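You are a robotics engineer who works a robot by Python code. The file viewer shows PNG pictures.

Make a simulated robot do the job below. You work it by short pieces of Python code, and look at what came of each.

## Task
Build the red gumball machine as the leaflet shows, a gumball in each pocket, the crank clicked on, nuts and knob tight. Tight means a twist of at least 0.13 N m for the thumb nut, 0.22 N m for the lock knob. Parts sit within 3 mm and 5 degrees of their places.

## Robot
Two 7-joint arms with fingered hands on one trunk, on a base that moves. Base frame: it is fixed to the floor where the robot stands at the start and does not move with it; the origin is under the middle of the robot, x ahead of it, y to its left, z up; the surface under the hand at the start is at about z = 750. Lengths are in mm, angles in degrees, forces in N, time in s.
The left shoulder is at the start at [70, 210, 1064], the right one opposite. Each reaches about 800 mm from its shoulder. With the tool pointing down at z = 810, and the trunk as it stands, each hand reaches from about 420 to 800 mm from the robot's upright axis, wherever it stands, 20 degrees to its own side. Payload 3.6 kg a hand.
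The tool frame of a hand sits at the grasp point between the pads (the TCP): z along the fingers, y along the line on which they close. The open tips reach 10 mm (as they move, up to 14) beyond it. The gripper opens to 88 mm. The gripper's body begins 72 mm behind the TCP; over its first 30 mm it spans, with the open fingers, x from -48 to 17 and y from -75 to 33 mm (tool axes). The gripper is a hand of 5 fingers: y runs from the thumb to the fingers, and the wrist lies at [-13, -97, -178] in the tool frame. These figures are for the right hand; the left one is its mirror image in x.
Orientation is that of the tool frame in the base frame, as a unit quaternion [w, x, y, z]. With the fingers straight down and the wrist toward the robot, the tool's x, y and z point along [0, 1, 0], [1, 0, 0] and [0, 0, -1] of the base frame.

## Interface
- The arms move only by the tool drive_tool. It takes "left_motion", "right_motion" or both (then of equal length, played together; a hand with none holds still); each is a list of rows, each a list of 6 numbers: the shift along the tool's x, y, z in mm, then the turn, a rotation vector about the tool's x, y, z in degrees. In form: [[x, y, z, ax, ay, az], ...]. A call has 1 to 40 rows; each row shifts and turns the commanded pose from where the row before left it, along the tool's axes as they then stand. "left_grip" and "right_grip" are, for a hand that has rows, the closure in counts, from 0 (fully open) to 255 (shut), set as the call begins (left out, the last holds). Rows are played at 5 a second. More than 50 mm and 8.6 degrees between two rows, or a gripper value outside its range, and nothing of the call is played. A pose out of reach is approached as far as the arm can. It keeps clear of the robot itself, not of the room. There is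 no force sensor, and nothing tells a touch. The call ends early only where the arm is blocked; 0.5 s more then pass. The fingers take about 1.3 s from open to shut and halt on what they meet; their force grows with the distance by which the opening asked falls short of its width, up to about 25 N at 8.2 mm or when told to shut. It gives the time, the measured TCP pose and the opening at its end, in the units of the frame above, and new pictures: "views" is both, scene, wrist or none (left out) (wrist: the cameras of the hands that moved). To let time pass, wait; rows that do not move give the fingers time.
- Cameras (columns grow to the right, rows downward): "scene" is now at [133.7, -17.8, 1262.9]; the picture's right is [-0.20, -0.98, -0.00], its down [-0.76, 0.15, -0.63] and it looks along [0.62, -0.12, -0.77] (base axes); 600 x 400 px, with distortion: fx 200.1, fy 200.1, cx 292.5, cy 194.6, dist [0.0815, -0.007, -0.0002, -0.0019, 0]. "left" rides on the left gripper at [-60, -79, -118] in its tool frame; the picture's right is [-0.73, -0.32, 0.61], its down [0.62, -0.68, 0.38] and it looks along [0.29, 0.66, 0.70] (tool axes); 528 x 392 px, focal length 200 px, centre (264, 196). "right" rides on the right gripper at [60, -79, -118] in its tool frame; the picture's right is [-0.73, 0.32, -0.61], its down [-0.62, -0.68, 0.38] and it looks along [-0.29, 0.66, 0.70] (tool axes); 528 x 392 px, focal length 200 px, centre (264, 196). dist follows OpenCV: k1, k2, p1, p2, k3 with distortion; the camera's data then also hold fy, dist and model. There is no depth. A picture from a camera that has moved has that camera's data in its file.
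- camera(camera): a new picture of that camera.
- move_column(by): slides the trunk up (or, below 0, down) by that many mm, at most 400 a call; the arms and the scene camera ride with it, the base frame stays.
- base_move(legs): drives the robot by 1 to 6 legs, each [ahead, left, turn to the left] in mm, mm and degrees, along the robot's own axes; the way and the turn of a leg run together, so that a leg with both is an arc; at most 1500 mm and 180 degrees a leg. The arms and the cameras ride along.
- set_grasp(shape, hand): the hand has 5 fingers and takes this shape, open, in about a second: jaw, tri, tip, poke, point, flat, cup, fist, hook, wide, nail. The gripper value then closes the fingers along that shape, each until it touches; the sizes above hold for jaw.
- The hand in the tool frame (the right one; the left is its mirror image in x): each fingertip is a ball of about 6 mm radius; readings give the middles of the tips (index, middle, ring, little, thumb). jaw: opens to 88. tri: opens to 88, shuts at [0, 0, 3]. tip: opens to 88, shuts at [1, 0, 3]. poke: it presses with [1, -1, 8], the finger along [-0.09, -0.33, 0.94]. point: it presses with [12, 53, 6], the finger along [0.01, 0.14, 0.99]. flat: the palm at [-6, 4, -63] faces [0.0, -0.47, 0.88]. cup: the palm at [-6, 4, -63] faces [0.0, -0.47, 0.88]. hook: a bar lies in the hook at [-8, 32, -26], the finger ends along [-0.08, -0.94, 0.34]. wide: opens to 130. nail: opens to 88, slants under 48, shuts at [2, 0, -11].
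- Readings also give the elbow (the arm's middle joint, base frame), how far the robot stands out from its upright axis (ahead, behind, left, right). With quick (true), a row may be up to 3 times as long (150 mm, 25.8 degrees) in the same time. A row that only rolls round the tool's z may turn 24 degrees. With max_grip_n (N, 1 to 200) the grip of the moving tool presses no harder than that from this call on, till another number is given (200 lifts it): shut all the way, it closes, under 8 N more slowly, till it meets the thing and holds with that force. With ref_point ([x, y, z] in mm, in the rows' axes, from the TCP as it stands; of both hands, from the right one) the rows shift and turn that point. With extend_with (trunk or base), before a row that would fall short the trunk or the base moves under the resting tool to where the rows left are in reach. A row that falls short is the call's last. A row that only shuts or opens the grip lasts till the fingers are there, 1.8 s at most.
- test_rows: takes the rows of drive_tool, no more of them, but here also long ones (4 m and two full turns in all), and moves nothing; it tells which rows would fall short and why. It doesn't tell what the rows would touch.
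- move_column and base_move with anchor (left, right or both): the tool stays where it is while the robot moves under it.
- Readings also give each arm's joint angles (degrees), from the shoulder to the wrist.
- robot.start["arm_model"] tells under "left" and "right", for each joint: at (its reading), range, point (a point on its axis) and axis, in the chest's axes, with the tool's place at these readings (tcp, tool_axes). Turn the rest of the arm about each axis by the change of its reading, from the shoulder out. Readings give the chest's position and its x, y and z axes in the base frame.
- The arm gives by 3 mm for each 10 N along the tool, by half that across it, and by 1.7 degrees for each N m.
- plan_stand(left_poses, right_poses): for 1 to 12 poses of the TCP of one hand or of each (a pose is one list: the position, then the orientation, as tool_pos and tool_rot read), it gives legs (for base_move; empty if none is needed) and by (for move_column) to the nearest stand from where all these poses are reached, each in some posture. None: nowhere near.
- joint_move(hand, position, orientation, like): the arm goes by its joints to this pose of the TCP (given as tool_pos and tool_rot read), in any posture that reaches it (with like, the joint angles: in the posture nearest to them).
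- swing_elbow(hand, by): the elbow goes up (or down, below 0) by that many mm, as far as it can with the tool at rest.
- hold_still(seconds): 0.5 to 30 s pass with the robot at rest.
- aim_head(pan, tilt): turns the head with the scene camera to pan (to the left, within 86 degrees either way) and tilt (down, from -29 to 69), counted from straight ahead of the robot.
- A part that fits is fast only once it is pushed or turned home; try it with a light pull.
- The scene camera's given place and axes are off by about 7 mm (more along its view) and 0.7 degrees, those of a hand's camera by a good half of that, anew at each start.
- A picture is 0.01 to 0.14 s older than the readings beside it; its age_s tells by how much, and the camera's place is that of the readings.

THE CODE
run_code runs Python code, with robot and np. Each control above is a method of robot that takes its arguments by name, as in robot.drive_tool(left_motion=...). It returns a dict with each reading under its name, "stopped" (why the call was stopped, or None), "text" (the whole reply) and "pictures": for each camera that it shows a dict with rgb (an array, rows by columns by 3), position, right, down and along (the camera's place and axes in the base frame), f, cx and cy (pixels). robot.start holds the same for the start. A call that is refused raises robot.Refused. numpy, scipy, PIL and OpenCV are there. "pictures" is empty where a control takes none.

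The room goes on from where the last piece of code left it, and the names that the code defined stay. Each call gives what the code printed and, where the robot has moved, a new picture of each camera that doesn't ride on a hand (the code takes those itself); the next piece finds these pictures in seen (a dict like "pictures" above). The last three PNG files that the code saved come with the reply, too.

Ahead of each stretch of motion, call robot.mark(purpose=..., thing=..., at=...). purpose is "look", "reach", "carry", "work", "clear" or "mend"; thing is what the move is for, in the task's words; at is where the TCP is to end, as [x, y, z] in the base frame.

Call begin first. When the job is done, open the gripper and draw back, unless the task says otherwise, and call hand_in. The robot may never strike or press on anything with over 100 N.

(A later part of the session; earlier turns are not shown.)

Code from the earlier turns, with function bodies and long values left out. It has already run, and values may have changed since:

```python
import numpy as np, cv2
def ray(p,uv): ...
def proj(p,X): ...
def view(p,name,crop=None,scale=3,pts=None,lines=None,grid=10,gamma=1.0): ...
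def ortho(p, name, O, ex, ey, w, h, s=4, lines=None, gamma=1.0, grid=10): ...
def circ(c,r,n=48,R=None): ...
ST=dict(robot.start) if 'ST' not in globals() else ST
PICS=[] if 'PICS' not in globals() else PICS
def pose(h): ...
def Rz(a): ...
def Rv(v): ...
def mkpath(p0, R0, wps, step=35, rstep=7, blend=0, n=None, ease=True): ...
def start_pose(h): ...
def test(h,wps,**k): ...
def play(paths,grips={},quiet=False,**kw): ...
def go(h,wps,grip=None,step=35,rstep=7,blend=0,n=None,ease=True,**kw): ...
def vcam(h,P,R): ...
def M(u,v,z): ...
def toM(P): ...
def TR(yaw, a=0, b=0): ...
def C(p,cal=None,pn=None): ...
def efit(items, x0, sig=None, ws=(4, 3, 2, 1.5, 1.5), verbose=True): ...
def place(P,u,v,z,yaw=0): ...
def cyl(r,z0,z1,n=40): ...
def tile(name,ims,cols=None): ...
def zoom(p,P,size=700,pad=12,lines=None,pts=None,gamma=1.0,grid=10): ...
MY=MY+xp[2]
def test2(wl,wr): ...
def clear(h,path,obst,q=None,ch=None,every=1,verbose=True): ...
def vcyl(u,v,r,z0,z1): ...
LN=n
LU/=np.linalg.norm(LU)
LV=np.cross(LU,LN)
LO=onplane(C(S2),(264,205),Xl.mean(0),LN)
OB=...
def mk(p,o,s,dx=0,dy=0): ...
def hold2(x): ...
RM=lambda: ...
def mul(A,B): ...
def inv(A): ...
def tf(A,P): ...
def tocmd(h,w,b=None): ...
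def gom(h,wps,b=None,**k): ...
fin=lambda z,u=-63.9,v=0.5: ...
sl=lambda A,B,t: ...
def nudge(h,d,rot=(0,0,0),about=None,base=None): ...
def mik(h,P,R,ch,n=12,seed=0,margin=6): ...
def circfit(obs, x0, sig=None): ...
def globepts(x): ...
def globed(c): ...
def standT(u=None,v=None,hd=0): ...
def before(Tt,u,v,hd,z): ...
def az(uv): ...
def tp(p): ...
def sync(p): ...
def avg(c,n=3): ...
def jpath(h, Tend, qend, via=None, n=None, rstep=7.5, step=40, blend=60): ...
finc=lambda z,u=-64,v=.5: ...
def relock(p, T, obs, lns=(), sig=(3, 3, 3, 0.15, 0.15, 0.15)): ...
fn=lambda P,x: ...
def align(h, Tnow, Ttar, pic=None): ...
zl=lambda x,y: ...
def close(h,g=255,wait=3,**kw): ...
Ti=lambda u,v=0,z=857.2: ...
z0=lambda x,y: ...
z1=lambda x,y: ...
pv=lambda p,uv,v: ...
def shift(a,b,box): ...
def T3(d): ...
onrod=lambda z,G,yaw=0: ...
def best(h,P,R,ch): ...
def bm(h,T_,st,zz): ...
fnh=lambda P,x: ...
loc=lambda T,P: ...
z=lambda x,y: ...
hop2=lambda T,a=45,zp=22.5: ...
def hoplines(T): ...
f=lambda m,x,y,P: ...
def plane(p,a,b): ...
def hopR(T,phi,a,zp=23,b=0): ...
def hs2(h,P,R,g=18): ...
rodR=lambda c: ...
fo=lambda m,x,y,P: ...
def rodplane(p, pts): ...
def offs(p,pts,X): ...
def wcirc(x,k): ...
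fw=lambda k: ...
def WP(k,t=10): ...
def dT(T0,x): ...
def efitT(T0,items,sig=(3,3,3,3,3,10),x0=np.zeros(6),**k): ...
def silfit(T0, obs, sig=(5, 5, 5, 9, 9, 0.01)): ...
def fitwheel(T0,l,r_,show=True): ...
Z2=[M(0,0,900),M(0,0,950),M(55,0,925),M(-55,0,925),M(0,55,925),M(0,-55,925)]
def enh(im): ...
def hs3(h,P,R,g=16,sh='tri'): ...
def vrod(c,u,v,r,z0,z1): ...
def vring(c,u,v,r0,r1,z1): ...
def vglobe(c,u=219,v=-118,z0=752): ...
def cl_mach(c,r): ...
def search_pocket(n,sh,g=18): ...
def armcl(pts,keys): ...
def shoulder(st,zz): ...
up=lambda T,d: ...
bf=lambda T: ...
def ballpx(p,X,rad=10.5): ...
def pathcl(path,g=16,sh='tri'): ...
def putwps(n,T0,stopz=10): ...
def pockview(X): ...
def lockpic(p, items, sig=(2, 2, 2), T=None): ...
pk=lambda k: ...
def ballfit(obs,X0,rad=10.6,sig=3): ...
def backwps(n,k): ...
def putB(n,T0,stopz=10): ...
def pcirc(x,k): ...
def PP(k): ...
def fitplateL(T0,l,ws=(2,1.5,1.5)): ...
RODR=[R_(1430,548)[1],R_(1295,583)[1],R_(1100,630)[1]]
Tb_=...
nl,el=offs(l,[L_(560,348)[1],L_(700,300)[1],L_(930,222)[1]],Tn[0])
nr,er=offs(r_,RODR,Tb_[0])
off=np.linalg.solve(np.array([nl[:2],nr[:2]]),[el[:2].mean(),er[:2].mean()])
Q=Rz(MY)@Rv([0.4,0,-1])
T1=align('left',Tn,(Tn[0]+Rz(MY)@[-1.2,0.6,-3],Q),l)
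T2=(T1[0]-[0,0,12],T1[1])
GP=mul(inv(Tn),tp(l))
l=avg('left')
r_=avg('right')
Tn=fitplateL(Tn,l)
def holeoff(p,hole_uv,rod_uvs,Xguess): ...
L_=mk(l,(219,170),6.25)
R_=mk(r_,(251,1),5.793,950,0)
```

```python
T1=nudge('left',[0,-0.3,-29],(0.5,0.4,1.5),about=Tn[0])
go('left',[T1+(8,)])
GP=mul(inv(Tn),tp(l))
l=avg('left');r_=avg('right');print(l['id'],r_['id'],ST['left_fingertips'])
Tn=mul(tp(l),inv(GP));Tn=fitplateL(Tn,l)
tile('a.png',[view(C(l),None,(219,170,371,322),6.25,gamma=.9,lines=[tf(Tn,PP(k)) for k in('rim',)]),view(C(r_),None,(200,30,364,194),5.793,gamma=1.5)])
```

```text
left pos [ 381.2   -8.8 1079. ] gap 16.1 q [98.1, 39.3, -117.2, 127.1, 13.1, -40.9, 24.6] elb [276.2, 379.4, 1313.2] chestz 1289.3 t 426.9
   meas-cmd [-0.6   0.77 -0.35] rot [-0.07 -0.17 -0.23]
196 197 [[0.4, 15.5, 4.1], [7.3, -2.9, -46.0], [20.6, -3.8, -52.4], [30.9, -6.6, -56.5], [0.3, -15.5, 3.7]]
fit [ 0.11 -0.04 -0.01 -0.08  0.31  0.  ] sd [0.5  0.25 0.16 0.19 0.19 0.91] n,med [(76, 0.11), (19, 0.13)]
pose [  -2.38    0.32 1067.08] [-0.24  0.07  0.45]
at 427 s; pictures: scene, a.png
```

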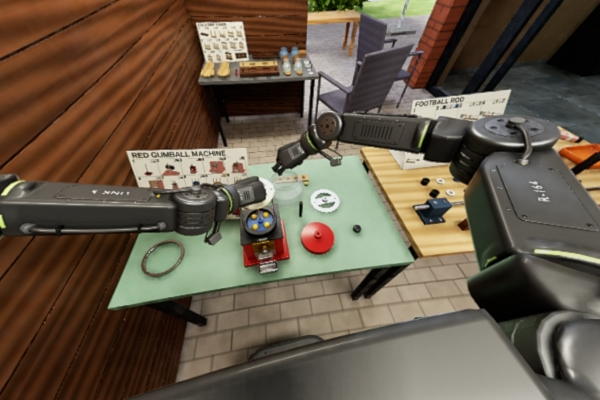

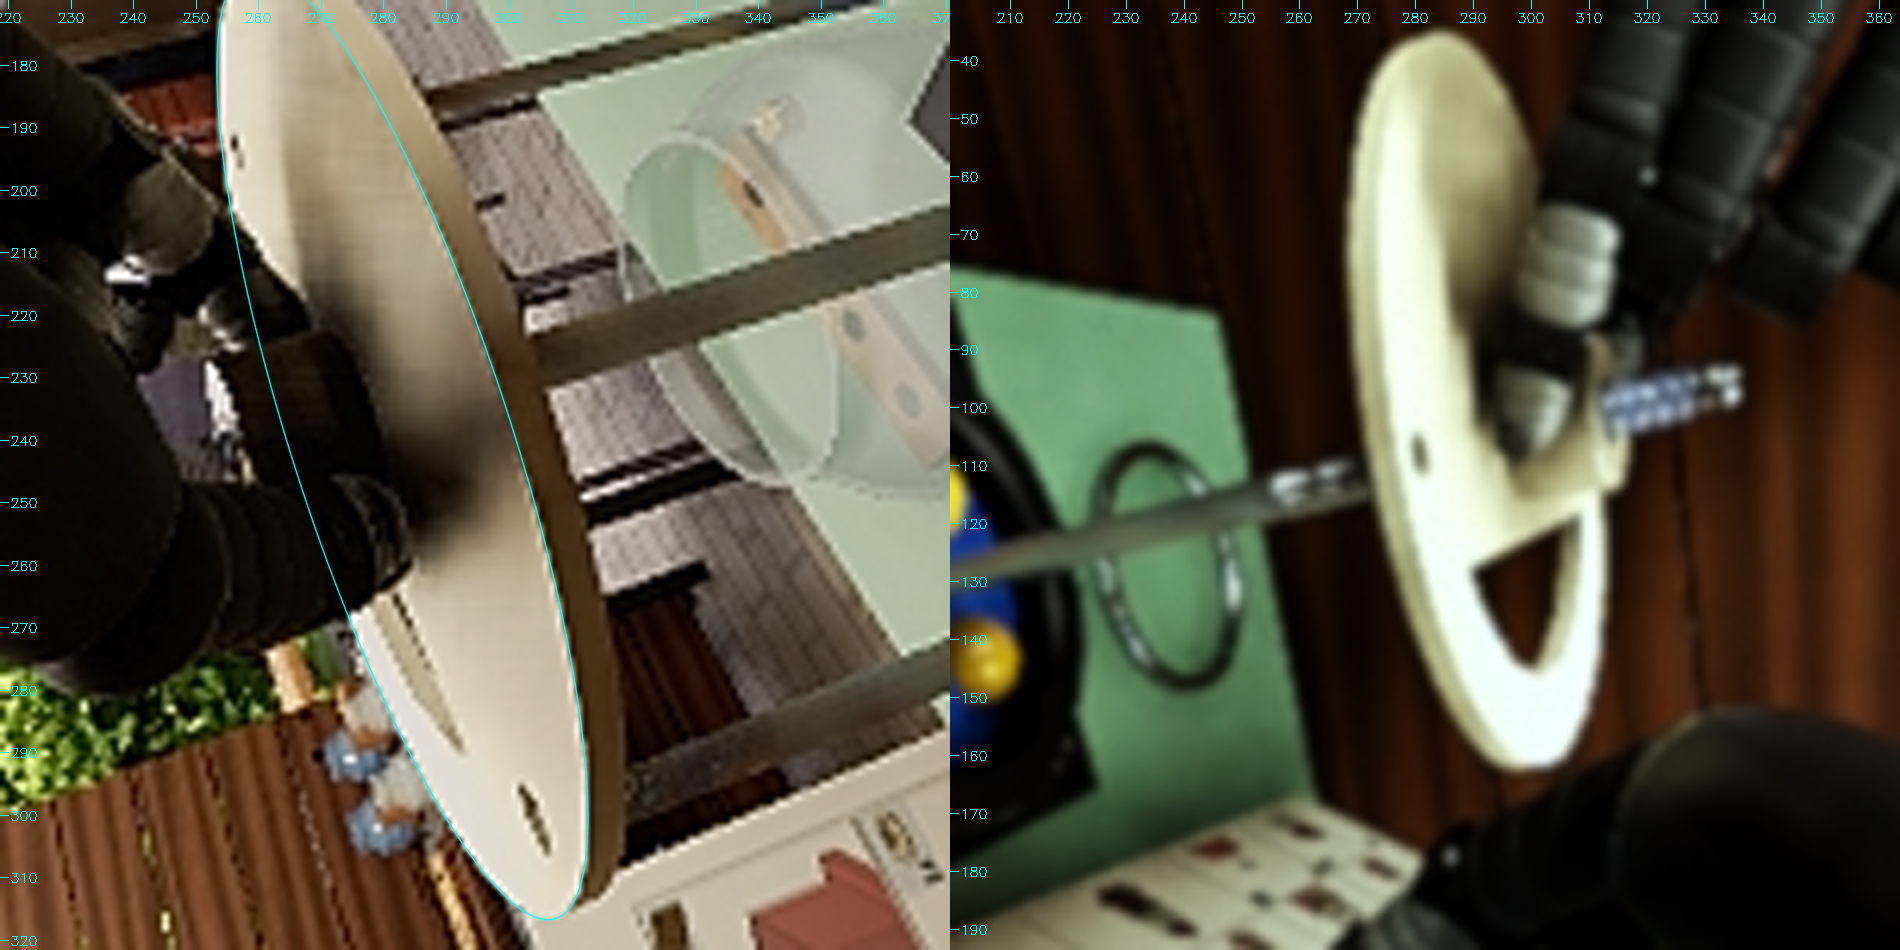

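```python
L_=mk(l,(219,170),6.25);R_=mk(r_,(200,30),5.793,950,0)
holeoff(l,L_(535,819)[1],[L_(660,781)[1],L_(800,724)[1],L_(940,665)[1]],tf(Tn,[0,49,3]))
holeoff(l,L_(237,152)[1],[L_(450,97)[1],L_(600,58)[1],L_(760,15)[1]],tf(Tn,[0,-49,3]))
holeoff(r_,R_(1420,453)[1],[R_(1345,474)[1],R_(1280,488)[1],R_(1100,533)[1]],tf(Tn,[0,-49,3]))
offs(l,[L_(570,352)[1],L_(700,310)[1],L_(930,238)[1]],Tn[0])
```

```text
left offset [-0.98 -0.92 -0.67] normal [0.19 0.98 0.  ]
left offset [-0.03 -0.01  0.23] normal [0.67 0.74 0.  ]
right offset [ 0.24 -0.1  -0.26] normal [-1.   -0.02  0.  ]
left offset [-0.36 -0.2  -0.21] normal [0.49 0.87 0.  ]
at 427 s; pictures: none, as the robot has not moved
```

```python
go('left',[nudge('left',[0,0.4,-3])+(2,),nudge('left',[0,0.4,-15])+(3.5,)])
GP=mul(inv(Tn),tp(l))
l=avg('left');r_=avg('right');print(l['id'],r_['id'],ST['left_fingertips'])
Tn=mul(tp(l),inv(GP));Tn=fitplateL(Tn,l)
tile('a.png',[view(C(l),None,(219,170,371,322),6.25,gamma=.9,lines=[tf(Tn,PP(k)) for k in('rim',)]),view(C(r_),None,(200,30,364,194),5.793,gamma=1.5)])
```

```text
left pos [ 381.4   -8.  1064.4] gap 16.1 q [95.3, 39.2, -117.1, 126.1, 10.4, -40.8, 24.9] elb [280.1, 382.1, 1299.0] chestz 1289.3 t 428.5
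   meas-cmd [-0.47  1.18  0.05] rot [-0.07 -0.17 -0.23]
198 199 [[0.4, 15.5, 4.1], [7.3, -2.9, -46.0], [20.6, -3.8, -52.4], [30.9, -6.6, -56.5], [0.3, -15.5, 3.7]]
fit [ 0.01 -0.07 -0.03  0.01 -0.09 -0.09] sd [0.49 0.23 0.16 0.19 0.19 0.97] n,med [(77, 0.1), (14, 0.15)]
pose [  -1.16    0.24 1051.97] [-0.27  0.    0.35]
at 428 s; pictures: scene, a.png
```

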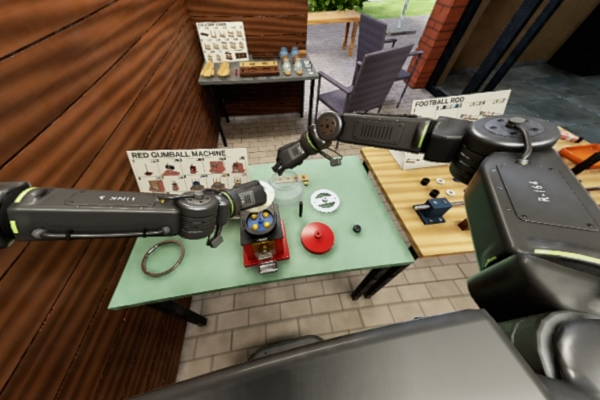

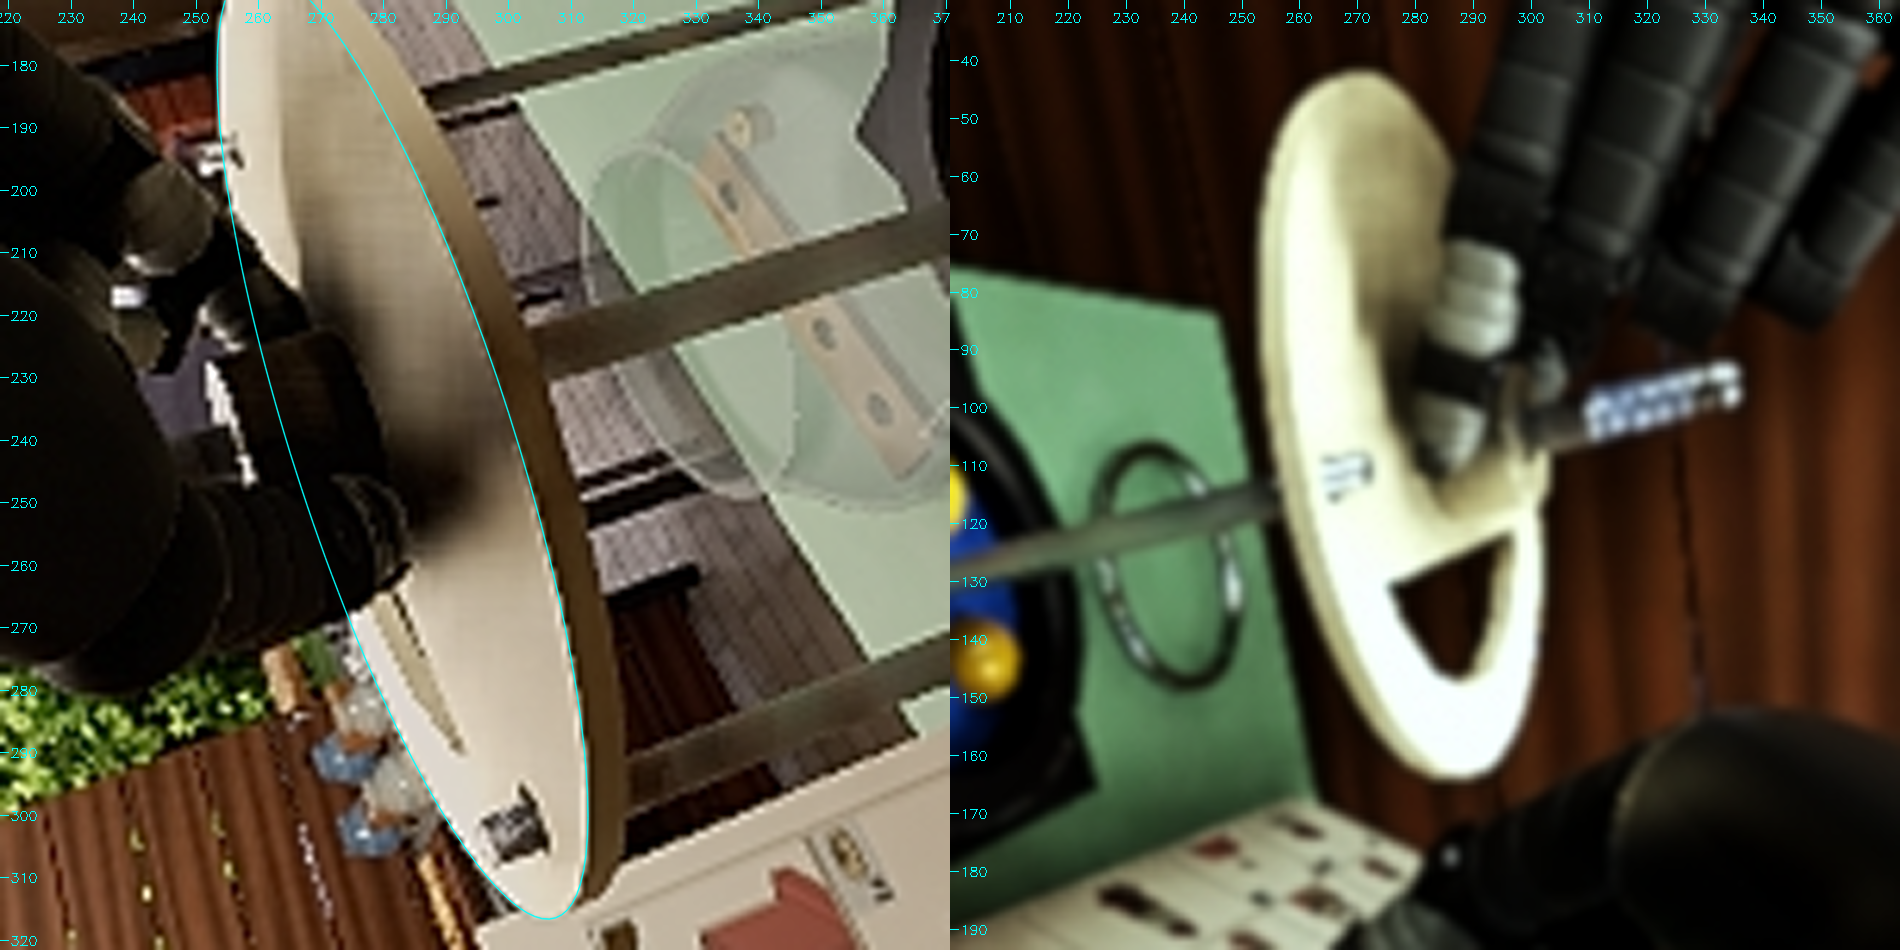

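```python
go('left',[nudge('left',[0,0,-15])+(8,),nudge('left',[0,0,-117])+(15,)])
GP=mul(inv(Tn),tp(l))
l=avg('left');r_=avg('right');print(l['id'],r_['id'],ST['left_fingertips'],toM(ST['left_elbow']))
Tn=mul(tp(l),inv(GP));Tn=fitplateL(Tn,l)
tile('a.png',[view(C(l),None,(219,150,391,322),5.5,gamma=.7,lines=[tf(Tn,PP(k)) for k in('rim',)]),zoom(r_,Z2,950,12,gamma=.8)])
```

```text
left pos [382.2  -9.5 947.6] gap 15.9 q [75.5, 36.1, -116.5, 113.7, -10.8, -38.4, 30.7] elb [273.8, 369.1, 1210.1] chestz 1288.0 t 431.1
   meas-cmd [ 0.33 -0.32  0.25] rot [-0.07 -0.17 -0.23]
200 201 [[0.2, 14.2, 3.8], [7.3, -2.9, -46.0], [20.6, -3.8, -52.4], [30.9, -6.6, -56.5], [0.3, -15.5, 3.7]] [-183.39  350.74 1210.1 ]
fit [ 0.9   0.25 -0.1  -0.09 -1.16 -0.04] sd [0.45 0.22 0.16 0.18 0.2  0.93] n,med [(80, 0.1), (15, 0.09)]
pose [ -0.88   0.18 934.81] [-0.32 -1.15  0.44]
zoom 201 right origin (134, 73) scale 8.796
at 431 s; pictures: scene, a.png
```

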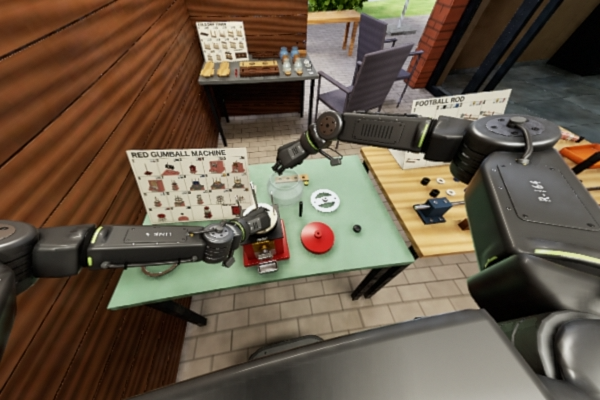

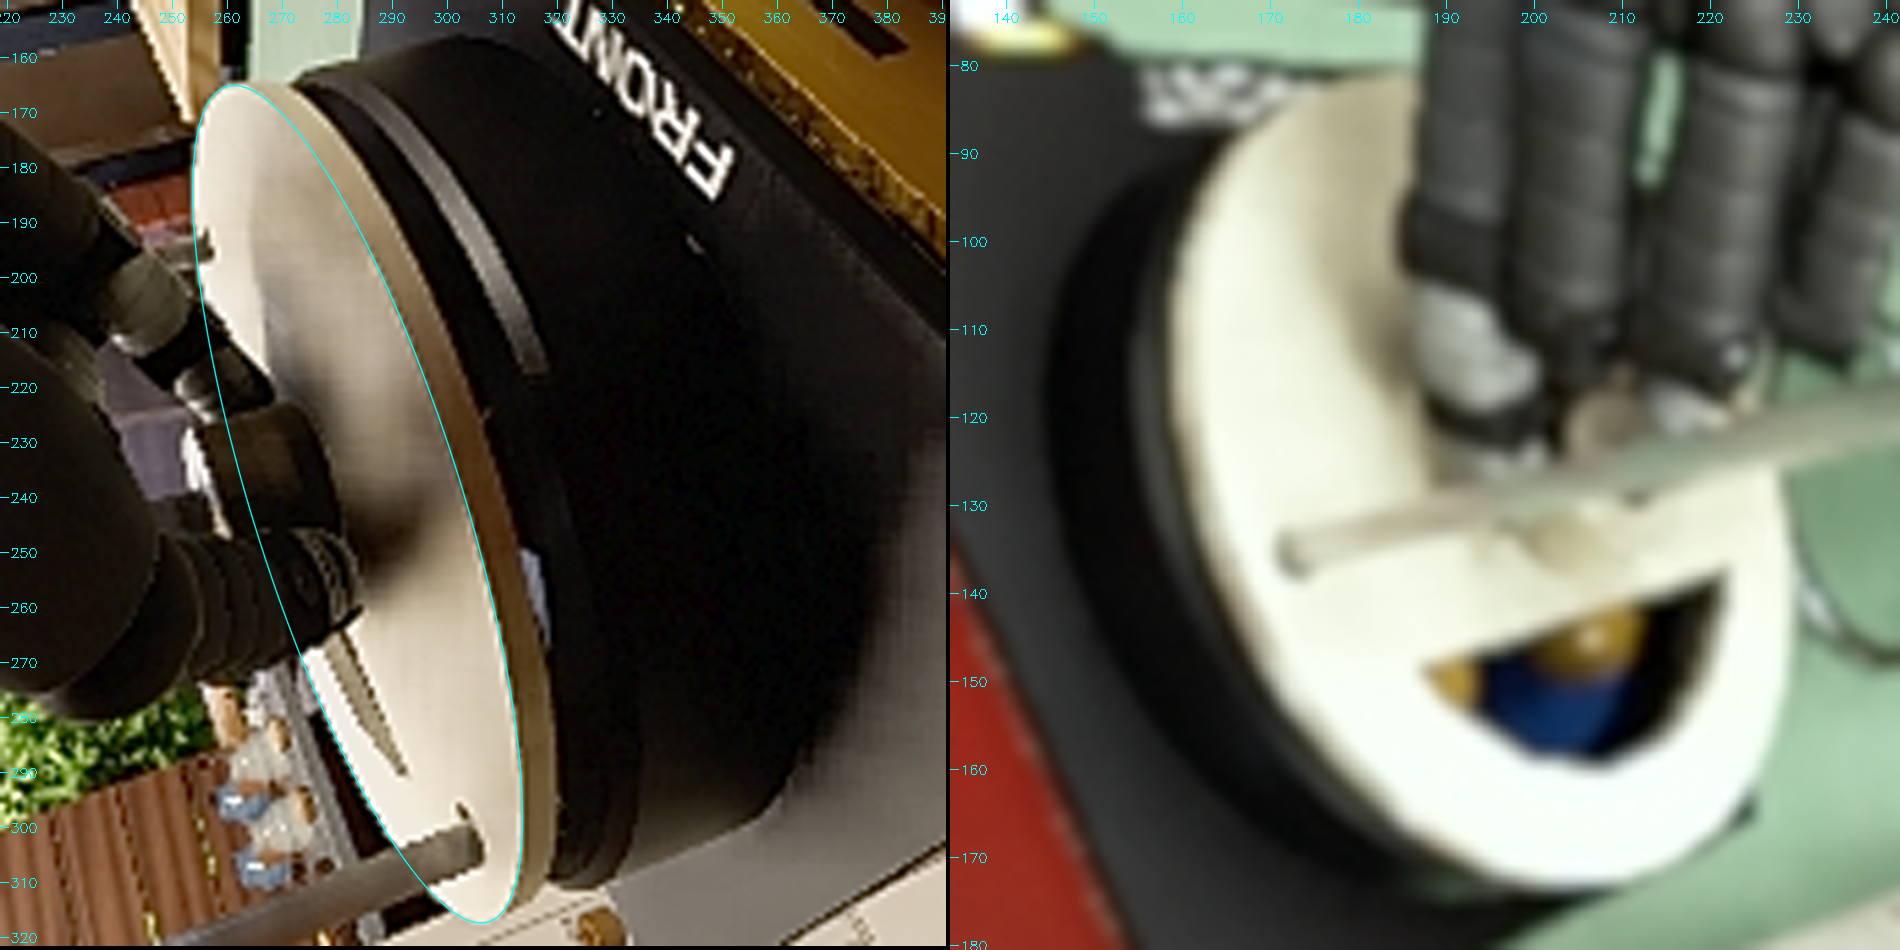

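```python
go('left',[nudge('left',[0,0,-8])+(3,)])
GP=mul(inv(Tn),tp(l))
l=avg('left');r_=avg('right');print(l['id'],r_['id'],ST['left_fingertips'],toM(ST['left_elbow']))
Tn=mul(tp(l),inv(GP));Tn=fitplateL(Tn,l)
tile('a.png',[view(C(l),None,(219,150,391,322),5.5,gamma=.6,lines=[tf(Tn,PP(k)) for k in('rim',)]),zoom(r_,Z2,950,12,gamma=.8)])
```

```text
left pos [381.2  -8.9 940.1] gap 16.9 q [74.0, 36.0, -116.2, 112.7, -12.2, -38.0, 31.0] elb [270.7, 368.3, 1203.0] chestz 1288.1 t 432.6
   meas-cmd [-0.67  0.28  0.75] rot [-0.18 -0.27 -0.28]
202 203 [[0.2, 14.2, 3.8], [7.3, -2.9, -46.0], [20.6, -3.8, -52.4], [30.9, -6.6, -56.5], [0.8, -16.0, 1.5]] [-186.29  349.38 1203.  ]
fit [ 0.19 -0.05  0.43 -0.07  0.73 -0.28] sd [0.42 0.23 0.16 0.17 0.2  1.09] n,med [(79, 0.08), (13, 0.12)]
pose [ -1.8   -0.07 927.72] [-0.54 -0.59  0.03]
zoom 203 right origin (134, 73) scale 8.796
at 433 s; pictures: scene, a.png
```

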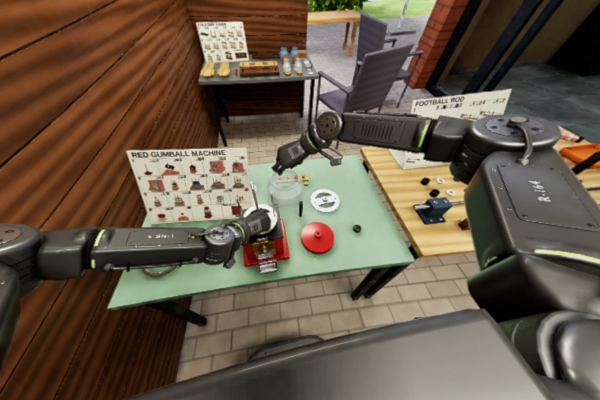

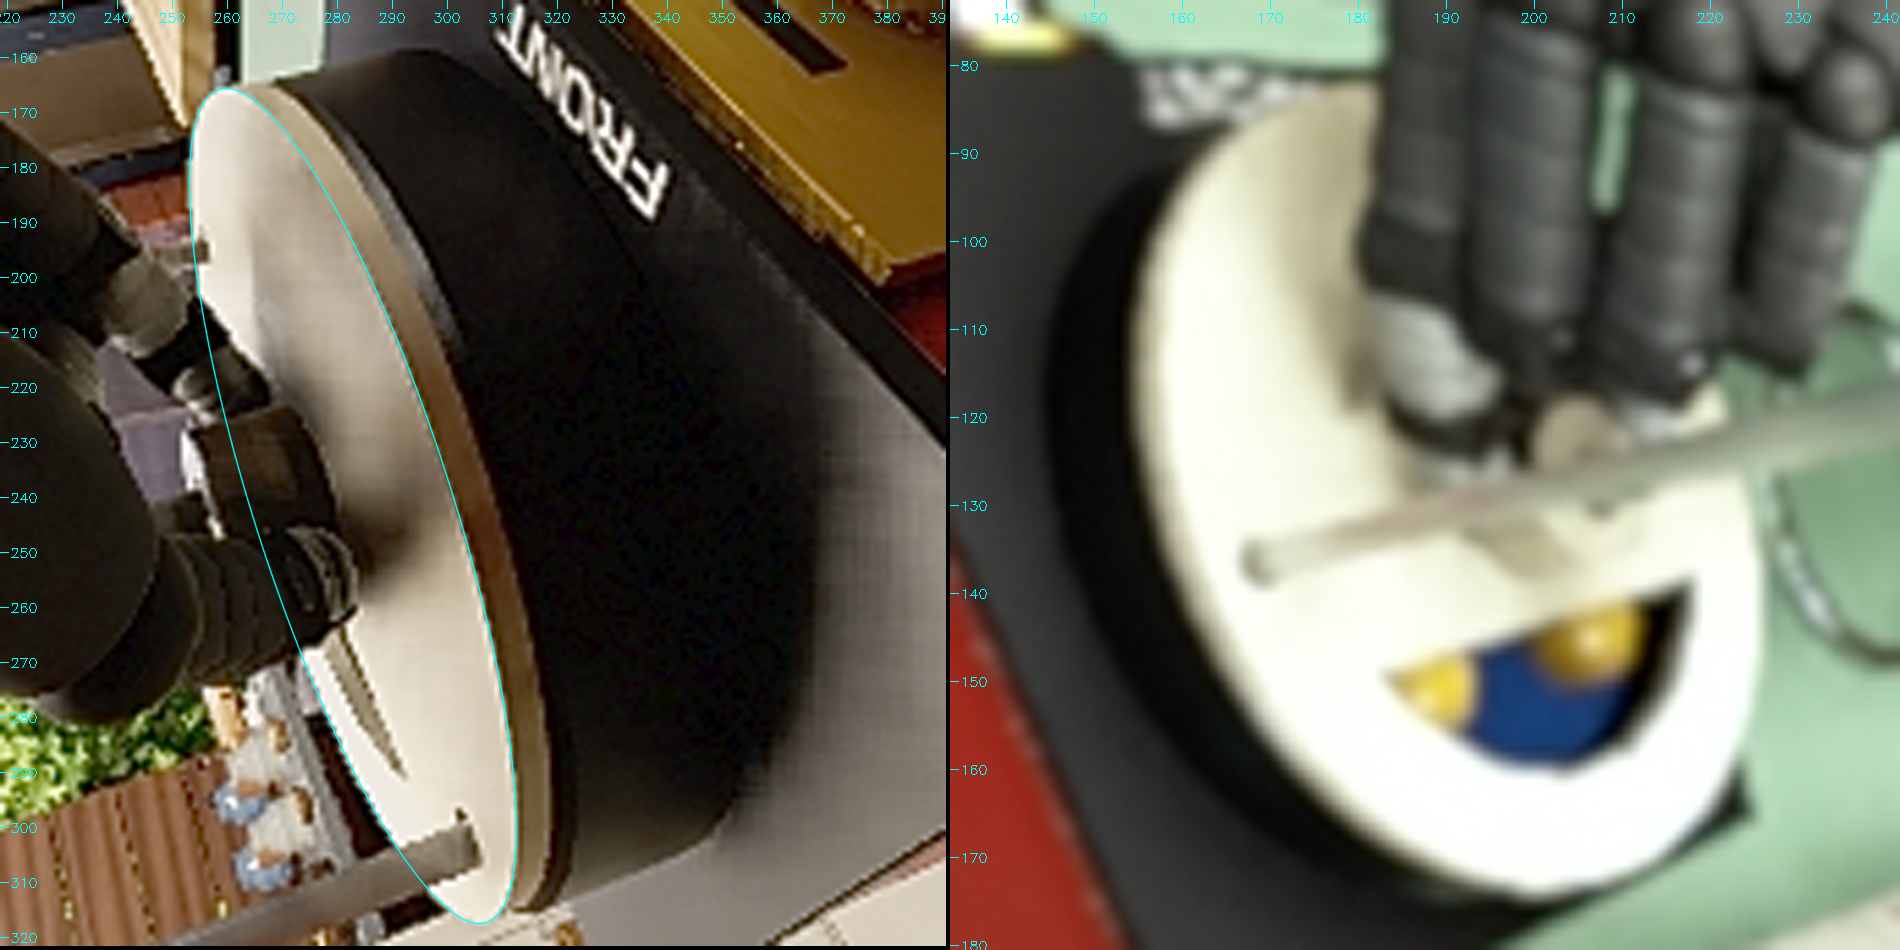

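```python
def leafv(i,x,y,w,h,s): return ortho(C(PICS[i]),None,LO+(205+x)*LU+(150+y)*LV,-LU,LV,w,h,s)
cands=[]
for p in PICS:
    if p['cam']=='left':
        c=C(p);X=LO+(205+88)*LU+(150-45)*LV;uv=proj(c,X);d=(X-c['position'])
        if d@c['along']>0 and 20<uv[0]<508 and 20<uv[1]<372 and uv[0]>280: cands.append((round(np.linalg.norm(d)/abs(d@LN/np.linalg.norm(d))),p['id']))
print(sorted(cands)[:12])
ids=[i for _,i in sorted(cands)[:3]]+[5]
tile('a.png',[leafv(i,88,-45,245,75,8) for i in ids[:1]+[5,3]],1)
```

```text
[(280, 5)]
at 433 s; pictures: a.png
```

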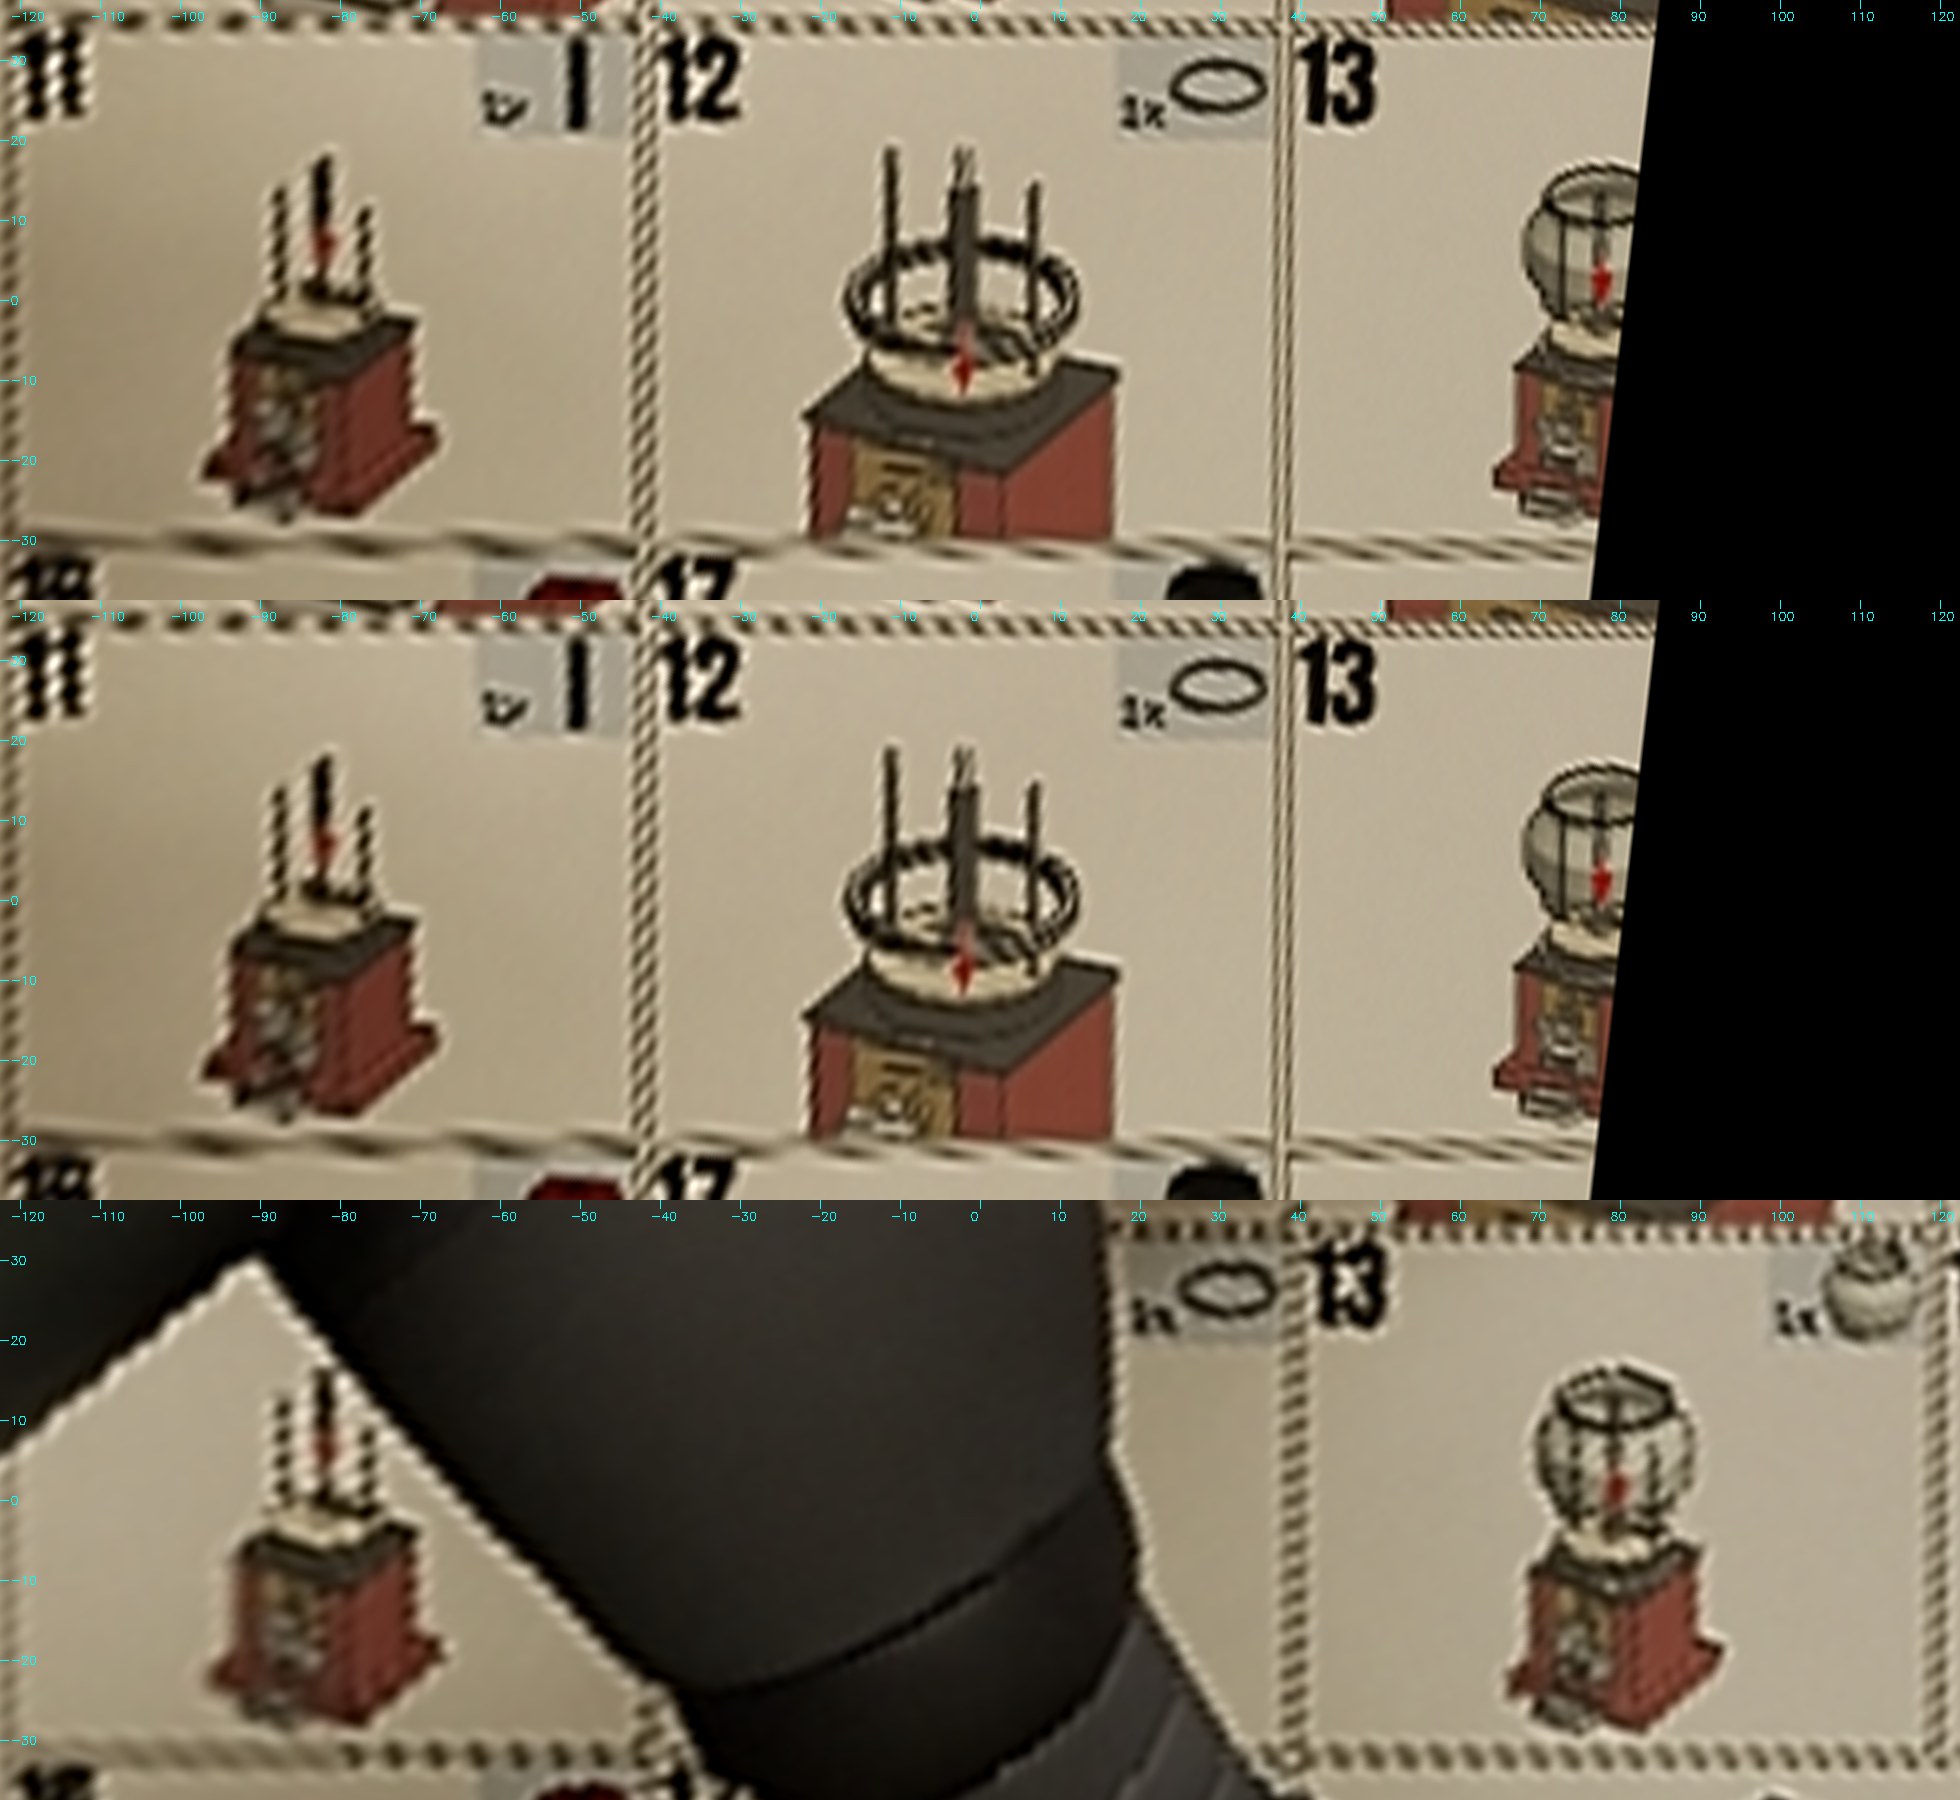

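```python
Zs=[M(80,-160,750),M(80,-160,860),M(95,-160,800),M(65,-160,800)]
Zr=[M(20+a_,370+b_,755) for a_,b_ in[(-75,0),(75,0),(0,75),(0,-75)]]
tile('a.png',[zoom(PICS[i],Zs,640,10,gamma=.8) for i in(114,203,153)]+[zoom(PICS[i],Zr,640,6,gamma=.8) for i in(153,197,97)],3)
print([p['id'] for p in PICS if p['cam']=='left' and (lambda uv,c:(M(20,370,755)-c['position'])@c['along']>0 and 10<uv[0]<518 and 10<uv[1]<382)(proj(C(p),M(20,370,755)),C(p))])
```

```text
zoom 114 left origin (402, 134) scale 9.697
zoom 203 right origin (15, 217) scale 11.429
zoom 153 right origin (36, 302) scale 12.8
zoom 153 right origin (16, 108) scale 8.205
zoom 197 right origin (207, 98) scale 11.034
zoom 97 scene origin (49, 206) scale 8.205
[]
at 433 s; pictures: a.png
```

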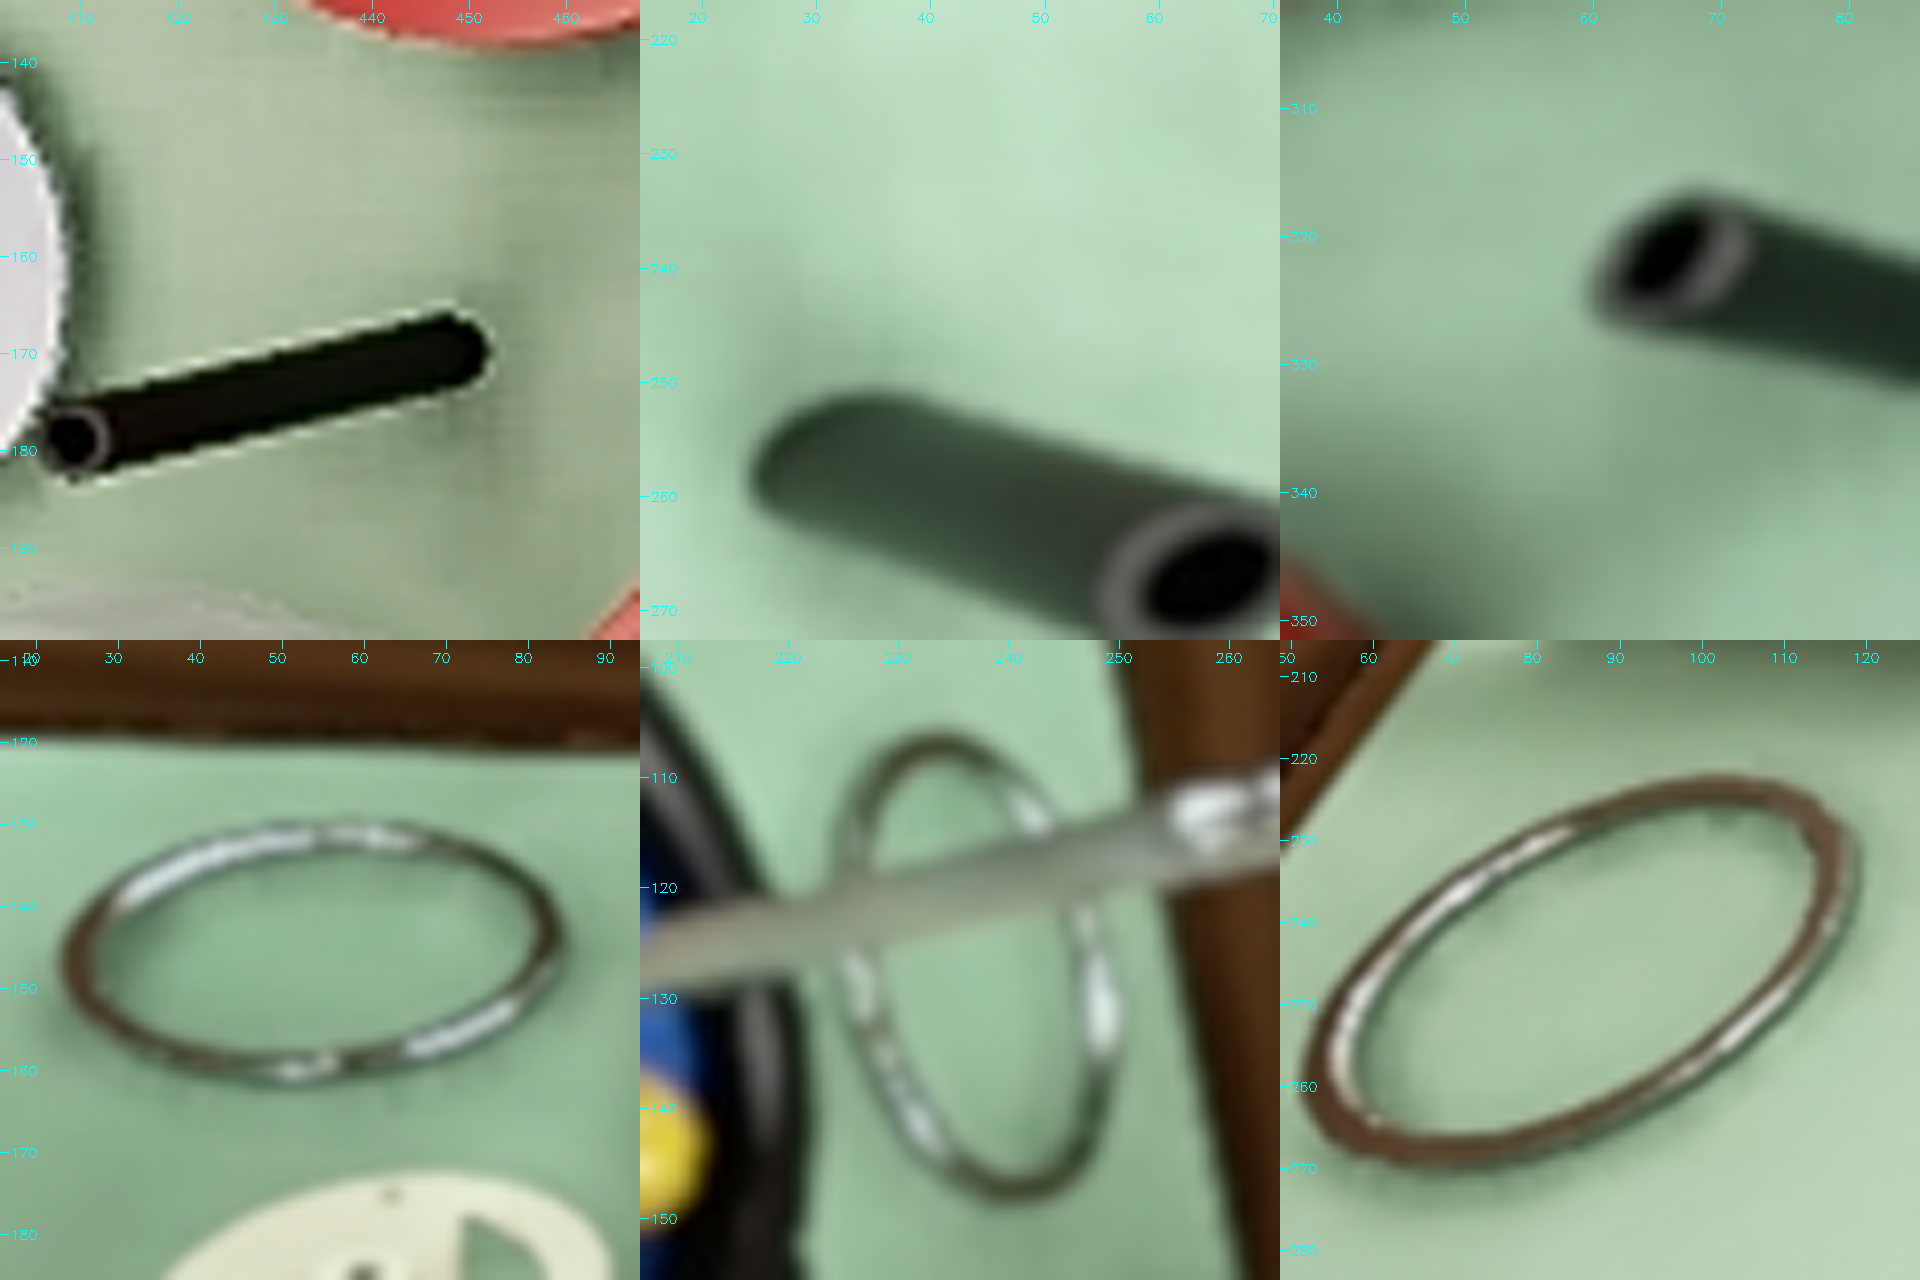

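```python
a_=mk(PICS[114],(402,134),9.697);b_=mk(PICS[203],(15,217),11.429,640,0);c_=mk(PICS[153],(36,302),12.8,1280,0)
o=T3({'top':[a_(76,440),b_(1204,577),c_(1669,259)]})
xs=efit([(PICS[i],lambda x:place(cyl(x[3],0,x[2]),x[0],x[1],751.7),'hull','dark',1) for i in(114,203,153)],[o['top'][0],o['top'][1],o['top'][2]-751.7,7])
d_=mk(PICS[153],(16,108),8.205,0,640);e_=mk(PICS[197],(207,98),11.034,640,640);f2=mk(PICS[97],(49,206),8.205,1280,640)
mid=[(PICS[153],[d_(*q)[1] for q in[(80,965),(130,895),(340,832),(480,862),(548,935),(500,1018),(310,1070),(140,1040)]]),(PICS[197],[e_(*q)[1] for q in[(935,745),(1030,812),(1103,1010),(1080,1160),(1020,1190),(925,1135),(858,980),(862,820)]]),(PICS[97],[f2(*q)[1] for q in[(1325,1075),(1450,1150),(1700,1070),(1835,880),(1720,790),(1480,870)]])]
xr=circfit(mid,[20,370,757,64],sig=[99,99,1.5,99])
T=pose('left');print(toM(T[0]))
```

```text
top [  98.24 -164.89  850.27] [0.8 1.5 0.7]
fit [  96.25 -164.93  106.29    7.15] sd [0.27 0.16 1.06 0.13] n,med [(63, 0.22), (70, 0.11), (43, 1.07)]
circ [ 18.34 372.8  756.97  64.23] res [ 0.23  0.28  0.68 -0.54 -0.71  0.06 -0.07 -0.13 -0.48 -0.68  0.12  0.58 -0.13  0.3   0.08 -0.58  0.2  -0.12  1.19 -0.17 -0.28  0.27]
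[ -7.92  -1.21 939.93]
at 433 s; pictures: none, as the robot has not moved
```

```python
OB['sleeve']=vcyl(97.5,-165,8,750,851);OB['cup']=vcyl(-.5,0,58,900,931)
Rs=TR(90,-55);Ps=M(97.5,-164.9,826)-Rs@np.array([0,0,3.])
st=(-503,-20,0)
for zz in(1288,1340,1390):print(zz,bm('right',(Ps,Rs),st,zz),[bm('right',(M(0,0,z_),Rs),st,zz) for z_ in(1205,1120,1020)],'ring',bm('left',(M(-37,341,760),TR(30)),st,zz),[bm('left',(M(-64,0,z_),TR(0)),st,zz) for z_ in(1135,940)],[bm('left',(M(-55,32,z_),TR(-30)),st,zz) for z_ in(1135,940)])
pl,Rl=start_pose('left');pr,Rr=start_pose('right')
OBS=(M(-35,100,1145),TR(-90,52));cam=vcam('left',*OBS);print(proj(cam,M(0,0,1106)),proj(cam,M(0,0,1200)))
wl=[(pl+Rz(MY)@[-8,0,8],Rl,8),(pl+Rz(MY)@[-45,4,30],Rl,18),(M(-55,70,1060),Rl,32),OBS+(32,)]
wr=[(M(50,-160,960),sl(Rr,Rs,.6),32),(Ps+Rz(MY)@[-42,0,22],Rs,30)]
a_=mkpath(pl,Rl,wl,blend=25);b_=mkpath(pr,Rr,wr,blend=40,n=len(a_))
clear('left',a_[4:],{k:OB[k] for k in('rod','rodL','wall')});clear('right',b_,{k:OB[k] for k in('rodR','sleeve','globe','hop','body','lid')})
print(test2(a_,b_)[:200])
print(test('right',b_[-3:]+[(Ps,Rs),(Ps+[0,0,60],Rs),(M(40,-120,1150),Rs),(M(0,0,1205),Rs),(M(0,0,1020),Rs)])[:300])
```

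```text
1288  22 [' 19', ' 19', ' 22'] ring  22 [' 16', ' 12'] [' 17', ' 22']
1340  22 [' 18', ' 22', ' 22'] ring  22 [' 16', ' 14'] [' 17', ' 22']
1390  22 [' 20', ' 22', ' 22'] ring  22 [' 16', ' 12'] [' 19', ' 22']
[270.48 175.59] [194.23 194.69]
left rows 8 ikerr 0.1 {'rod': (26, 1, 'hand1'), 'rodL': (33, 3, 'hand1'), 'wall': (27, 7, 'fore')} q [ 121   62 -130  139   30  -28    7]
right rows 12 ikerr 0.3 {'rodR': (57, 2, 'hand6'), 'sleeve': (34, 11, 'hand1'), 'globe': (69, 11, 'hand1'), 'hop': (51, 8, 'hand1'), 'body': (55, 8, 'hand0'), 'lid': (46, 11, 'hand3')} q [ 34  44 -71  86  34  -4 -49]
every row is in reach
left fingertips at the last pose, as now bent (base frame): [[374.0, 82.0, 1142.0], [342.0, 105.0, 1179.0], [346.0, 105.0, 1193.0], [349.0, 107.0, 1204.0], [378.0, 112.0, 1144.0]
every row is in reach
right fingertips at the last pose, as now bent (base frame): [[391.0, 10.0, 1012.0], [398.0, 10.0, 1024.0], [361.0, -11.0, 1064.0], [362.0, -12.0, 1075.0], [386.0, -30.0, 1019.0]]
at 433 s; pictures: scene
```

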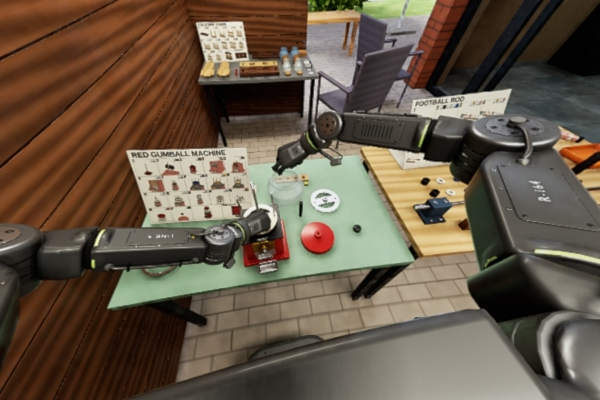

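```python
OBS=(M(30,105,1130),TR(-97,50));cam=vcam('left',*OBS);print(toM(cam['position']),proj(cam,M(0,0,1106)),proj(cam,M(0,0,1200)))
wl=[(pl+Rz(MY)@[-8,0,8],Rl,8),(pl+Rz(MY)@[-45,4,32],Rl,18),(M(-45,80,1040),Rl,32),OBS+(32,)]
a_=mkpath(pl,Rl,wl,blend=25);b_=mkpath(pr,Rr,wr,blend=40,n=len(a_))
clear('left',a_[4:],{k:OB[k] for k in('rod','rodL','wall','leaf')});t=test2(a_,b_);print(t[:30]);assert t.startswith('every')
robot.mark(purpose='clear',thing='brush plate',at=[float(x) for x in OBS[0]])
play({'left':[(pl,Rl)]*2},{'left':158},quiet=True);print(ST['left_fingertips'])
robot.mark(purpose='reach',thing='sleeve',at=[float(x) for x in Ps])
play({'left':a_,'right':b_})
l=avg('left');r_=avg('right');print(l['id'],r_['id'],toM(ST['left_elbow']))
tile('b.png',[view(C(l),None,None,1.85,gamma=.8),view(C(r_),None,None,1.85,gamma=.8,lines=[place(circ([0,0,z_],7.15),97.5,-164.9,751.7) for z_ in(0,99)])])
```

```text
[ -88.23  199.37 1159.69] [255.   138.19] [162.47 154.3 ]
left rows 9 ikerr 0.1 {'rod': (22, 1, 'hand1'), 'rodL': (9, 4, 'hand1'), 'wall': (43, 5, 'fore'), 'leaf': (251, 0, 'hand1')} q [ 126   50 -142  120   29   -4   10]
every row is in reach
left fin
[[-0.1, 17.3, 1.8], [7.2, -2.7, -41.8], [20.8, -6.0, -50.0], [29.7, -7.4, -54.0], [0.0, -17.1, 1.5]]
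left pos [ 439.    89.6 1130. ] gap 35.0 q [126.8, 50.7, -142.4, 120.0, 25.1, -4.0, 13.9] elb [214.1, 446.7, 1393.9] chestz 1287.6 t 438.4
   meas-cmd [0.9  1.44 0.  ] rot [-0.15 -0.15 -0.05]
right pos [ 411.5 -180.4  849.5] gap 28.5 q [34.3, 44.1, -71.2, 86.7, 31.3, -4.1, -46.4] elb [25.5, -374.2, 1095.3] chestz 1287.6 t 438.4
   meas-cmd [ 0.63  0.95 -0.22] rot [-0.08  0.07  0.12]
204 205 [-256.4   415.97 1393.9 ]
at 438 s; pictures: scene, b.png
```

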